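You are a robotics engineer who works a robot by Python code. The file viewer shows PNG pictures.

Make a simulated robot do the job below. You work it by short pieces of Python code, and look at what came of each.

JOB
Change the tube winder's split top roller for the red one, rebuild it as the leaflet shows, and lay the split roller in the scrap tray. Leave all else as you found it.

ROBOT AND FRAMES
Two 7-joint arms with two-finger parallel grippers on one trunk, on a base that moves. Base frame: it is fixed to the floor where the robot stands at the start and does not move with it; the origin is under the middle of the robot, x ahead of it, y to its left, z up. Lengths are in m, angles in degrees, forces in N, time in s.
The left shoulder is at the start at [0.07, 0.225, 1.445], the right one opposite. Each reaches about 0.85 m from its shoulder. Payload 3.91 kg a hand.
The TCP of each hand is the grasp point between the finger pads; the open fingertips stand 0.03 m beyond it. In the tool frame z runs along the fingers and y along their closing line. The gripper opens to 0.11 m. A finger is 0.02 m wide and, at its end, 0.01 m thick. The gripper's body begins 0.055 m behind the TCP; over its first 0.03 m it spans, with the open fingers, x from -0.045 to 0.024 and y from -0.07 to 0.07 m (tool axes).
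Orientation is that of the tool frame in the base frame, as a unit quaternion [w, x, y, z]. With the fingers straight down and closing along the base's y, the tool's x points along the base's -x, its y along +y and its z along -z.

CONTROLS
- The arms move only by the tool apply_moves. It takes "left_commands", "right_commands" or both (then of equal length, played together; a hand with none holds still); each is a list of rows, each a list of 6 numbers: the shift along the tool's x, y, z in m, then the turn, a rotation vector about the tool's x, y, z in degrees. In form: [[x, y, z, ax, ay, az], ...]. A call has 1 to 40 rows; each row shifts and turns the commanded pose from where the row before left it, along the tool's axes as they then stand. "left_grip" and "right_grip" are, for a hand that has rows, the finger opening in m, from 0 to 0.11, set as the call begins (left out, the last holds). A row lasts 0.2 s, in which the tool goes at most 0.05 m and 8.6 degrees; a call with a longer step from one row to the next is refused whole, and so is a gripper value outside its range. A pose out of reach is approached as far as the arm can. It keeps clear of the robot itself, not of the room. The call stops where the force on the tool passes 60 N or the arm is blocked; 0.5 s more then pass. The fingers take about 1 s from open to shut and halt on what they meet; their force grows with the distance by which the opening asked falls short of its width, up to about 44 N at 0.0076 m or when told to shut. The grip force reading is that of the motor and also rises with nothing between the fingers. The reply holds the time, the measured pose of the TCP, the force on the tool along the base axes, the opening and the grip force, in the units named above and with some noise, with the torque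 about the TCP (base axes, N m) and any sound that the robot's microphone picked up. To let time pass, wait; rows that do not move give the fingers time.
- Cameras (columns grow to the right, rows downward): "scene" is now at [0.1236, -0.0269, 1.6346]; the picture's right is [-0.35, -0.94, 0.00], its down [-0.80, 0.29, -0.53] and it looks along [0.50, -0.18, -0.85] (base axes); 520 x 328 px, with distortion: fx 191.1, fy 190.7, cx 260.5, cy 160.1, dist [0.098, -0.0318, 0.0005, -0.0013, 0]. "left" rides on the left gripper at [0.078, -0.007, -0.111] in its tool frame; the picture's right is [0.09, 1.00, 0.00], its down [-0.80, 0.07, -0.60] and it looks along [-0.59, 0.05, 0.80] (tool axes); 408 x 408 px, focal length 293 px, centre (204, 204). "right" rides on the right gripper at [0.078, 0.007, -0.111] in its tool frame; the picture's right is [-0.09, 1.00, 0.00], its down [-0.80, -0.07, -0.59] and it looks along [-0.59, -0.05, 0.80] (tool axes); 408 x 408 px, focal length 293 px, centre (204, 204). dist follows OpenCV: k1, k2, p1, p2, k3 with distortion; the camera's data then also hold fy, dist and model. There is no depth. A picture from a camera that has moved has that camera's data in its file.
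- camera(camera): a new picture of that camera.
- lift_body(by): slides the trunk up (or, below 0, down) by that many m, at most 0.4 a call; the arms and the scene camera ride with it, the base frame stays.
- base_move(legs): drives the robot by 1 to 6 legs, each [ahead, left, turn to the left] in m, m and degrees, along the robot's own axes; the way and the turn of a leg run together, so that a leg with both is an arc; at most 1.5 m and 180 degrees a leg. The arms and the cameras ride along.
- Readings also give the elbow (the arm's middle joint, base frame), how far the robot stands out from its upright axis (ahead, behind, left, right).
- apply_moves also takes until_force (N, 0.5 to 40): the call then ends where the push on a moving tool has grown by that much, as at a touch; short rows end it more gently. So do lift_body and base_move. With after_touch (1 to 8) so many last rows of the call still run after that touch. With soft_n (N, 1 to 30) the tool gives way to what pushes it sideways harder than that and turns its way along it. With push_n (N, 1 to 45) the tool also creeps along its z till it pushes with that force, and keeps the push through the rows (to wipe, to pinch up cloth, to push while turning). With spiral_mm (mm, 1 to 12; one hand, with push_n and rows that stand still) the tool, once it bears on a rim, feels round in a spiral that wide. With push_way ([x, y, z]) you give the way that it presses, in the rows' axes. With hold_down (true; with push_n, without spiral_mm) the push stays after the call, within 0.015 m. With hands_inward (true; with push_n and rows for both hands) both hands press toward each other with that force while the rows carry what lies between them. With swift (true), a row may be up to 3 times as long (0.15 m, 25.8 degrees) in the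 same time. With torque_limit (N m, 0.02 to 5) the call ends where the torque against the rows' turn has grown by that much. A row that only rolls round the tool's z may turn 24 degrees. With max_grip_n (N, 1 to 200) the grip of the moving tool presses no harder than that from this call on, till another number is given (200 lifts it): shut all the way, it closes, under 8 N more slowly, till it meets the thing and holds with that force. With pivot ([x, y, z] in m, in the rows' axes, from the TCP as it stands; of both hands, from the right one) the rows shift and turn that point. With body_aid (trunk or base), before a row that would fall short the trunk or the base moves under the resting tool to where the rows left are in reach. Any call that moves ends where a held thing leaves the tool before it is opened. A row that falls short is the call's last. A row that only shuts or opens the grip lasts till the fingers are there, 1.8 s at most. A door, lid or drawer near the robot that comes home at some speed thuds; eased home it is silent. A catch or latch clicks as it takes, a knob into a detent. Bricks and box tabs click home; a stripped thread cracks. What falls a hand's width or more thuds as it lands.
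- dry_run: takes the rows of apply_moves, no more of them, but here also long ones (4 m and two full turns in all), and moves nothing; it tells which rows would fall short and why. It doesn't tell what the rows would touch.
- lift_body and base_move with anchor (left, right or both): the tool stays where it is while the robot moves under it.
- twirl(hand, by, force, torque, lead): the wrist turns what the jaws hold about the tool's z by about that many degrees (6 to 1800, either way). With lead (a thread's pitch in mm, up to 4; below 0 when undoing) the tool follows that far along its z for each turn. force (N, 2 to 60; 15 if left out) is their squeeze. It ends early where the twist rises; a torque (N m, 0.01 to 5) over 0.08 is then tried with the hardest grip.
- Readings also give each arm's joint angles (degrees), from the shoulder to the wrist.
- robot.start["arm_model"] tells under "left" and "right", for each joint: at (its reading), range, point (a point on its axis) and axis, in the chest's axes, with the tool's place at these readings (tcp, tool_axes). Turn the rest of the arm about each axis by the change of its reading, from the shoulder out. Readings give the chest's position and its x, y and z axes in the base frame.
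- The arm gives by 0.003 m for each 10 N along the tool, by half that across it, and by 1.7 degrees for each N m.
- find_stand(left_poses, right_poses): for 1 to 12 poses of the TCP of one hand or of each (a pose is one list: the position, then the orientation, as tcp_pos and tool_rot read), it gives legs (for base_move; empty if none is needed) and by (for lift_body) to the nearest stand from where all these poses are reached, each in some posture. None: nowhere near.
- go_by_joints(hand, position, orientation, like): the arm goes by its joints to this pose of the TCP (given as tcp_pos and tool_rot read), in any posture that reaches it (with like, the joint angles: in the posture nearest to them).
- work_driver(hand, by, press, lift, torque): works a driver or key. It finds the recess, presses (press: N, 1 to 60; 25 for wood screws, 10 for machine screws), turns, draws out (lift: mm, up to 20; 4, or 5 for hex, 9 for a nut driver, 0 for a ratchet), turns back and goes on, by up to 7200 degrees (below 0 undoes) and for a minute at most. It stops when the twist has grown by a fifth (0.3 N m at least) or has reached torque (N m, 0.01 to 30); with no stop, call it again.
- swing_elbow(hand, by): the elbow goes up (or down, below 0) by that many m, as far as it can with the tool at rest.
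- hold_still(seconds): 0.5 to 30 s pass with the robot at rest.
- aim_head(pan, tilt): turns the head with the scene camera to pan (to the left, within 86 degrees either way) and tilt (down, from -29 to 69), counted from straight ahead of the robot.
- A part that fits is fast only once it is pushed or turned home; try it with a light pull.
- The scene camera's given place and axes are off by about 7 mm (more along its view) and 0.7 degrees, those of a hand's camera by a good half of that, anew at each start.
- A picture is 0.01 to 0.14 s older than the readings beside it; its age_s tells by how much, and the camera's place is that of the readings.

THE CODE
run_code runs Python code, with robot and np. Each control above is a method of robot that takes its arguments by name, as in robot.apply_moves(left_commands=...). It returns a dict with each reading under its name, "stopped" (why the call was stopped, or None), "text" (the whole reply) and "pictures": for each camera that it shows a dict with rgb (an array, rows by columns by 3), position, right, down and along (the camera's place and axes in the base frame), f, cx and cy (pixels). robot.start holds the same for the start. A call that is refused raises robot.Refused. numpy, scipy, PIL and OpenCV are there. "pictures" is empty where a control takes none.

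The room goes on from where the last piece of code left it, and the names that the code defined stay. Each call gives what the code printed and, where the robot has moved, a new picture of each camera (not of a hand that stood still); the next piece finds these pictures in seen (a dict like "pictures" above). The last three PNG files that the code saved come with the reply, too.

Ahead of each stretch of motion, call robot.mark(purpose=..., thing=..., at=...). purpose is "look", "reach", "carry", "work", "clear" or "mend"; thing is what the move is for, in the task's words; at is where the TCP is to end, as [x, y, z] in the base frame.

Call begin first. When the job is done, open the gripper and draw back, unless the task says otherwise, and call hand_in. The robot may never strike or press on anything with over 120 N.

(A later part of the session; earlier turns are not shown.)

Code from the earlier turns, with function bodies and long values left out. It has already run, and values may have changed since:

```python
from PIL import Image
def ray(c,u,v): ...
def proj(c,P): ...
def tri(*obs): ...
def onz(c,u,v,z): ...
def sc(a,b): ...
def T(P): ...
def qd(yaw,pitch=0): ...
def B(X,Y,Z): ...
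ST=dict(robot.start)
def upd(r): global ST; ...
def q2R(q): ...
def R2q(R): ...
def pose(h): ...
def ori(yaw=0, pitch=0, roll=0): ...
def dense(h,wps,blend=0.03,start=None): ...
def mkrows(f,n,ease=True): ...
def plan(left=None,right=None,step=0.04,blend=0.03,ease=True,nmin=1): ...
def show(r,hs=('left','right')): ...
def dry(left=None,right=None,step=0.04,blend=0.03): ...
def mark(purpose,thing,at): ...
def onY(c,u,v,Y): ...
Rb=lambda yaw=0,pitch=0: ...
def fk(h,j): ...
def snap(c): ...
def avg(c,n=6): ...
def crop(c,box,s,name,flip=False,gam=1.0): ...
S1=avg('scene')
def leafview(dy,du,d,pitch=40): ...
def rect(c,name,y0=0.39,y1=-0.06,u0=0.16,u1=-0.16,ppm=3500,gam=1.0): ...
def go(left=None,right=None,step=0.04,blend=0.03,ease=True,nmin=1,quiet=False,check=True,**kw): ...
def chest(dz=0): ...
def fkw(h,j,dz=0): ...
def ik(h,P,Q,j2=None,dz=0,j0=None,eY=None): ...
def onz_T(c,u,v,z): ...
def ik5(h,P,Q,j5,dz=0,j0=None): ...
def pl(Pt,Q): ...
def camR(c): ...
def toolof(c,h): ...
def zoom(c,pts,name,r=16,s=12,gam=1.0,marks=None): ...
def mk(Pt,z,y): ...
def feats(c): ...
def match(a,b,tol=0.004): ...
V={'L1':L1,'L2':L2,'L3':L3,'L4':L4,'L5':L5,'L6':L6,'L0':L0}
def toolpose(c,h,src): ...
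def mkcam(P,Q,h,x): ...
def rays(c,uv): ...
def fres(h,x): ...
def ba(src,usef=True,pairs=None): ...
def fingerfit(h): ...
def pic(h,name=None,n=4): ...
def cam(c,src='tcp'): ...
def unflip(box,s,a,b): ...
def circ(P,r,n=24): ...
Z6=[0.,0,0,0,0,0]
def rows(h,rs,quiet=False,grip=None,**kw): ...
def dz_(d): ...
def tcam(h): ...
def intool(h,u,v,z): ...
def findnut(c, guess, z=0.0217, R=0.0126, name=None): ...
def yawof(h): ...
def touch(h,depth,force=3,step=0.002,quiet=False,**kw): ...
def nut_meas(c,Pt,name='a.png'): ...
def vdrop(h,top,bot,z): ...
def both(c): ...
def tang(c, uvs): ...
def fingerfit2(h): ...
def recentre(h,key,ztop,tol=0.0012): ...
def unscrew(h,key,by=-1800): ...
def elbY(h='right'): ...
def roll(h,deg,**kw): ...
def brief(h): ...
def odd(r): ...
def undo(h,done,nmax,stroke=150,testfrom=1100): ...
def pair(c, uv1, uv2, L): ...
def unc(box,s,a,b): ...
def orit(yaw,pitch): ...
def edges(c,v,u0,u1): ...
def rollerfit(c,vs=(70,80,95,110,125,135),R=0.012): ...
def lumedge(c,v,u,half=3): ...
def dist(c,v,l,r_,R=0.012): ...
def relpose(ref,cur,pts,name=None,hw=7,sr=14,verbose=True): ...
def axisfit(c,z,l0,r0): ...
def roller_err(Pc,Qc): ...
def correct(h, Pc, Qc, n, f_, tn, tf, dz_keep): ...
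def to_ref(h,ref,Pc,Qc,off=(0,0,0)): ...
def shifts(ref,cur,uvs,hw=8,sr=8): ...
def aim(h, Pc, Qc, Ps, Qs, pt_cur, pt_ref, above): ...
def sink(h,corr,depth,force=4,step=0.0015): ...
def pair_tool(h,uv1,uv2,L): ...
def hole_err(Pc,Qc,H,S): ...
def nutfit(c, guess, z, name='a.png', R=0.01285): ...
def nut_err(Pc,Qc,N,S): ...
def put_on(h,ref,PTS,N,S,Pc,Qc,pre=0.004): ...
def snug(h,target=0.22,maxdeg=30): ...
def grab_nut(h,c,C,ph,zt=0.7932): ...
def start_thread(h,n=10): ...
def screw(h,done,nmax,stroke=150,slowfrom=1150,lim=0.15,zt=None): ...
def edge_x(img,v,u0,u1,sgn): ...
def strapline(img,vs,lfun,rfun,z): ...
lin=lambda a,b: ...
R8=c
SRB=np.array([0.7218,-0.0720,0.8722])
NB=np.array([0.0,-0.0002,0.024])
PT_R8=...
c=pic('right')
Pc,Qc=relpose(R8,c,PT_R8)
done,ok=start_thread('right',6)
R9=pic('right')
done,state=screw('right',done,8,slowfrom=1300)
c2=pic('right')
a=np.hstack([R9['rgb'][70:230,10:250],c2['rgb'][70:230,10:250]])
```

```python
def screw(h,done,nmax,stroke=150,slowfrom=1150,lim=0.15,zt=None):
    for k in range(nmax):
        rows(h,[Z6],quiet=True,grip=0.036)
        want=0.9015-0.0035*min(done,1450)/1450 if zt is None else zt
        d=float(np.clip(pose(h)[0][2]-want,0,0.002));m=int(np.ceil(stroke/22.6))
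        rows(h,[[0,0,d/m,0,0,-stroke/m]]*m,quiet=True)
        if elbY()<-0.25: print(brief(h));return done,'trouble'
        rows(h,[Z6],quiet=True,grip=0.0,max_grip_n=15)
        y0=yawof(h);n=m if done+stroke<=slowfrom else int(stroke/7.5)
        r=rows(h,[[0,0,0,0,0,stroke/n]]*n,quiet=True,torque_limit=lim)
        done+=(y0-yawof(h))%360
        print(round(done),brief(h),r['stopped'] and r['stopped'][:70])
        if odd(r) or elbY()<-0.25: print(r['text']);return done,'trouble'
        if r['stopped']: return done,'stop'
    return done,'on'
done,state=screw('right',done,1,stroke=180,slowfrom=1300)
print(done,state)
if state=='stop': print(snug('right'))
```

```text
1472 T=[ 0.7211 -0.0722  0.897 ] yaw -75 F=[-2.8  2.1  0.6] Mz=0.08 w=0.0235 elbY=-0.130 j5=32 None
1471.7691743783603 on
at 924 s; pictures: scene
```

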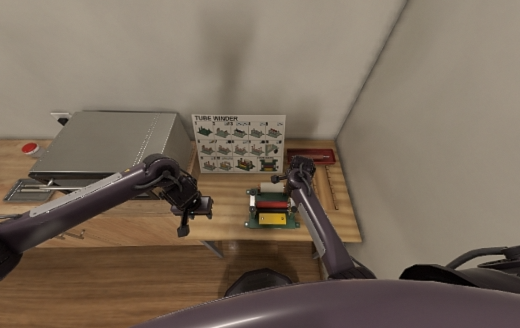

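```python
print(robot.dry_run(right_commands=[[0,0,0,0,0,10]]*4)['text'])
print(snug('right',maxdeg=40))
```

```text
every row is in reach
snug: start 0.01 torques [0.11, 0.08, 0.1, 0.13, 0.13, 0.17, 0.18, 0.21, 0.21, 0.26] turned 19.7 T=[ 0.7213 -0.0723  0.897 ] yaw -95 F=[-0.1  2.8  0.5] Mz=0.26 w=0.0232 elbY=-0.121 j5=42
True
at 930 s; pictures: scene, right
```

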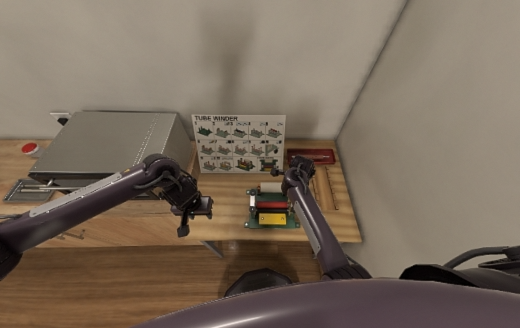

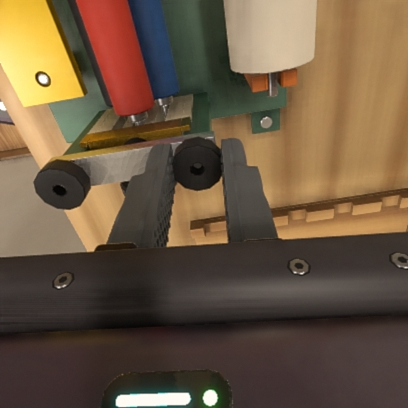

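```python
P,Q=pose('right');t0=T(P)
E=B(0.585,-0.165,0.95)
mark('clear','right back thumb nut',E)
rows('right',[Z6],grip=0.045,quiet=True)
r=go(right=[(B(t0[0],t0[1],0.935),Q),(E,ori(-20))],step=0.03,blend=0.025,right_grip=0.06)
print(brief('right'))
s=avg('scene',8)
crop(s,(180,100,370,250),7,'a.png',gam=0.85)
c=pic('right');crop(c,(0,0,408,260),3,'b.png',gam=0.85)
c=pic('left');crop(c,(0,0,408,260),3,'c.png',gam=0.85)
```

```text
t 934.7 stopped=None
 right T=[ 0.5852 -0.1641  0.9494] z=[ 0.002  0.006 -1.   ] y=[0.338 0.941 0.006] F=[ 0.  -0.2 -0.2] M=[ 0.02  0.03 -0.04] w=0.0606 gf=0.0 elb=[ 0.224 -0.164  1.178] j=[-29  -5   7 117  11 -87  10]
 right joints allow a turn about the tool's z of: [210.0, -180.0] | stops so far: 1
T=[ 0.5852 -0.1641  0.9494] yaw -20 F=[ 0.  -0.2 -0.2] Mz=-0.04 w=0.0606 elbY=-0.164 j5=11
at 935 s; pictures: scene, right, a.png, b.png, c.png
```

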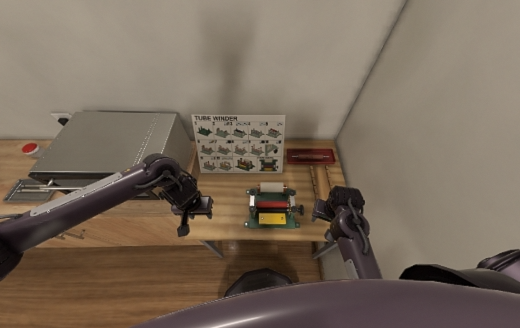

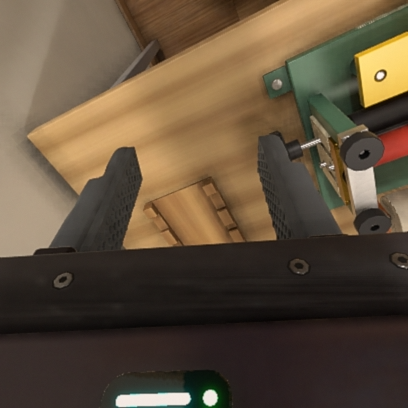

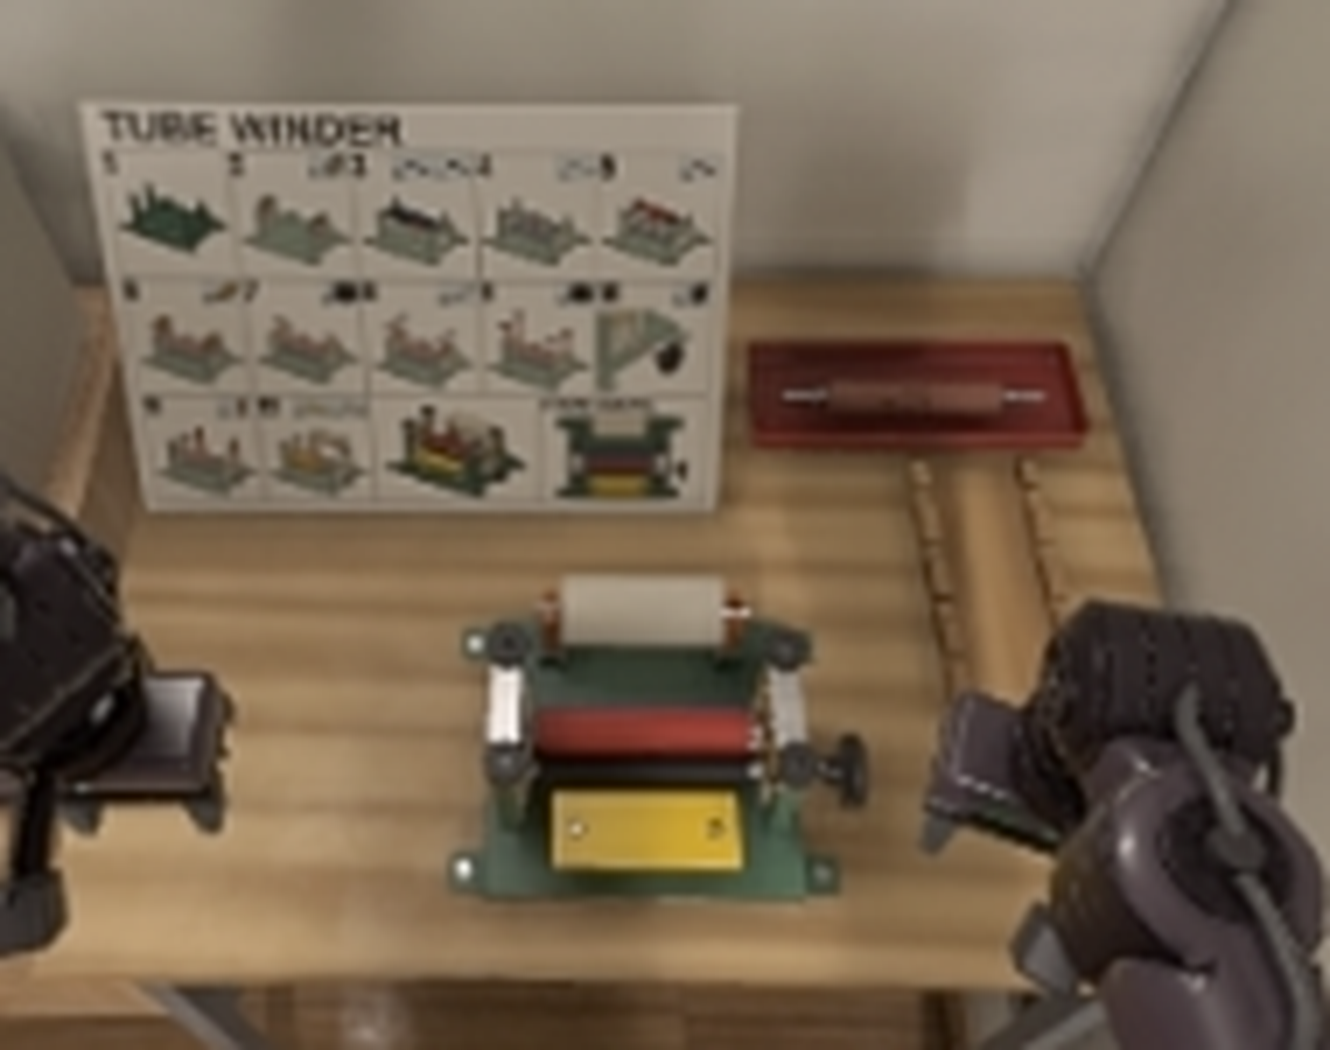

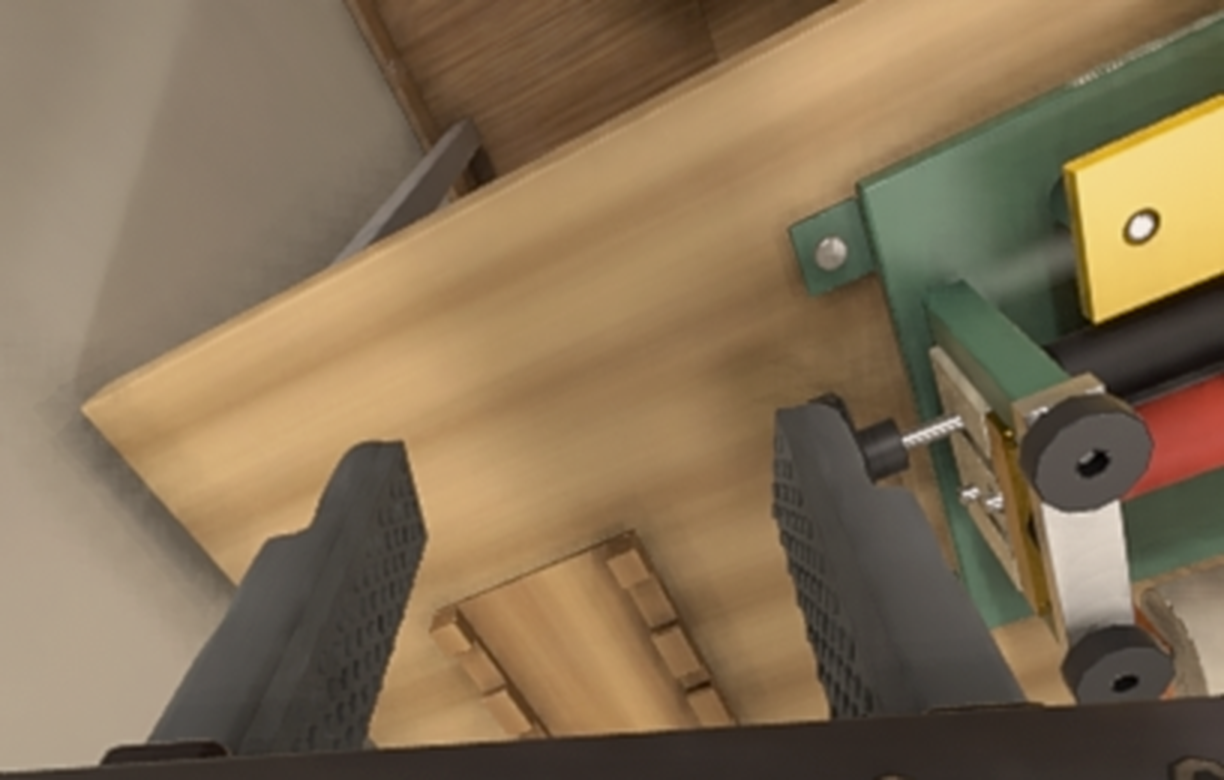

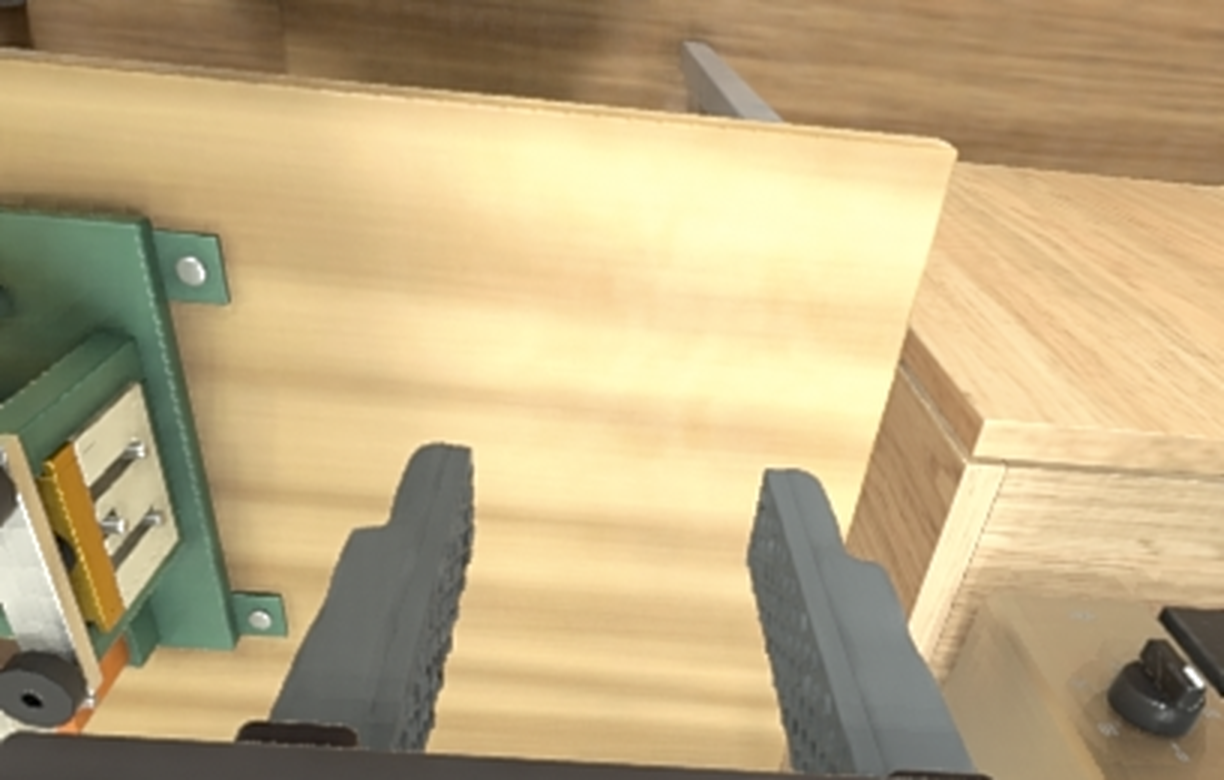

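```python
print(list(V.keys())[:80])
cands=[(k,v) for k,v in list(globals().items())+list(V.items()) if isinstance(v,dict) and 'rgb' in v and getattr(v['rgb'],'shape',(0,))[0]==328]
for k,v in cands: print(k,np.round(v['position'],3),np.round(v['along'],2))
s0=robot.start['pictures']['scene']
Image.fromarray(np.vstack([s0['rgb'],s['rgb'].astype(np.uint8)])).resize((1040,1312),Image.LANCZOS).save('a.png')
```

```text
['L1', 'L2', 'L3', 'L4', 'L5', 'L6', 'L0', 'L7', 'L8', 'L13', 'L14', 'L15', 'L16', 'L17', 'L18', 'L19', 'L20', 'L21', 'L22', 'L23', 'L24', 'L25', 'L26', 'R2', 'R3', 'R4', 'RFput', 'R5', 'RBput', 'R6', 'R7', 'R8', 'R9', 'R10', 'R11', 'R12', 'R13', 'R14', 'R15', 'R16', 'R17', 'R18', 'R19', 'R20', 'R21', 'R22', 'R23', 'R24', 'R25', 'R26', 'R27', 'R28', 'R29', 'L27', 'R30', 'R31', 'L28', 'R32', 'R33', 'R34', 'R35', 'R36', 'R37', 'L29', 'L30', 'L31', 'L32', 'L33', 'L34', 'L35', 'L36', 'L37', 'L38', 'R38', 'R39', 'R40', 'R41', 'R42', 'R43', 'L39']
S0 [ 0.124 -0.027  1.635] [ 0.5  -0.18 -0.85]
S1 [ 0.376 -0.015  1.637] [ 0.55 -0.1  -0.83]
S2 [ 0.377 -0.015  1.637] [ 0.55 -0.1  -0.83]
S3 [ 0.38  -0.013  1.636] [ 0.55 -0.1  -0.83]
s [ 0.376 -0.012  1.638] [ 0.55 -0.1  -0.83]
at 935 s; pictures: a.png
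```

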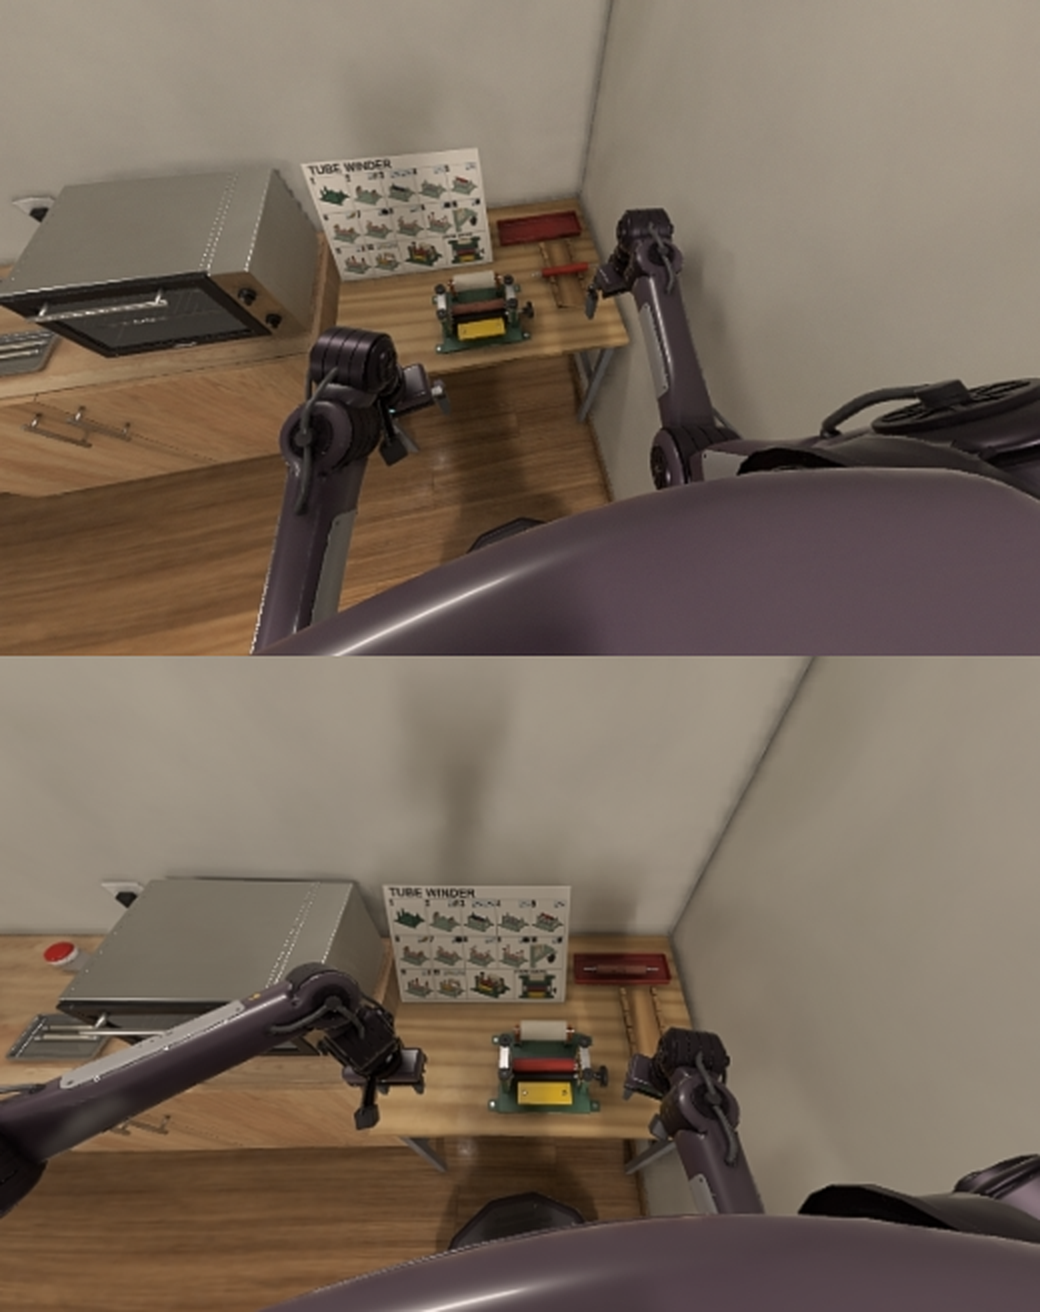

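```python
box=(180,135,370,250)
ims=[Image.fromarray(x['rgb'].astype(np.uint8)).crop(box).resize((1140,690),Image.LANCZOS) for x in (S1,s)]
o=Image.new('RGB',(1140,1380));o.paste(ims[0],(0,0));o.paste(ims[1],(0,690));o.save('a.png')
print(brief('left'));print(brief('right'))
```

```text
T=[0.5996 0.2693 0.9727] yaw 0 F=[0.3 1.1 0.1] Mz=-0.03 w=0.0503 elbY=0.489 j5=-76
T=[ 0.5852 -0.1641  0.9494] yaw -20 F=[ 0.  -0.2 -0.2] Mz=-0.04 w=0.0606 elbY=-0.164 j5=11
at 935 s; pictures: a.png
```

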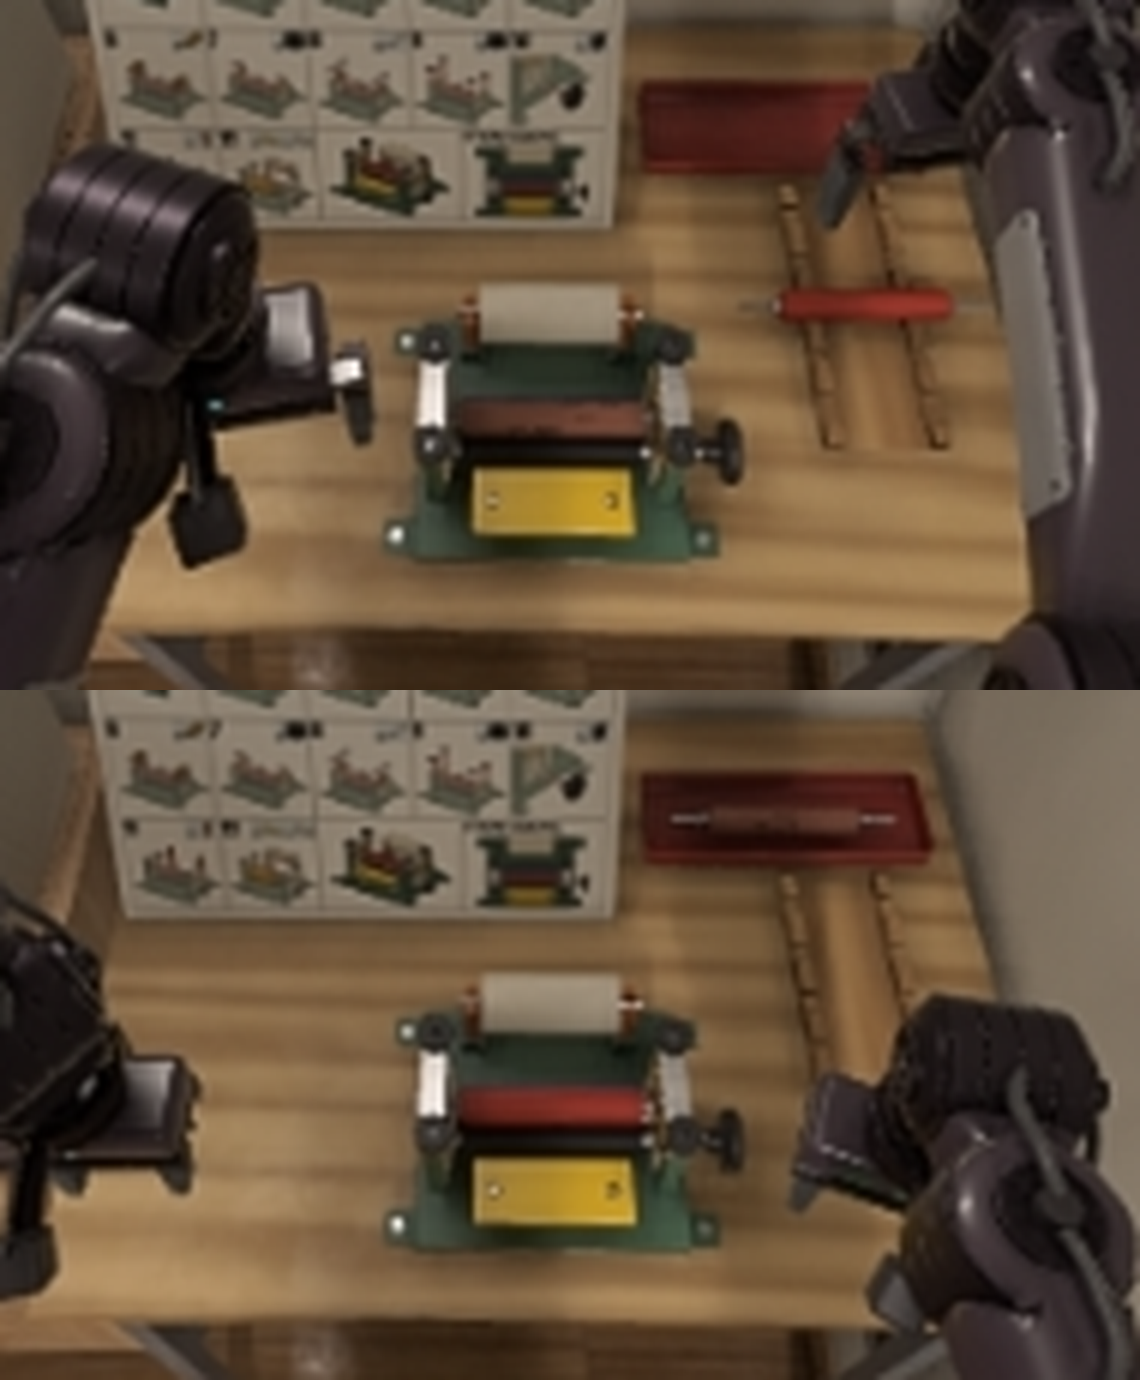

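Request:
hand_in()

```text
Handed in.
```

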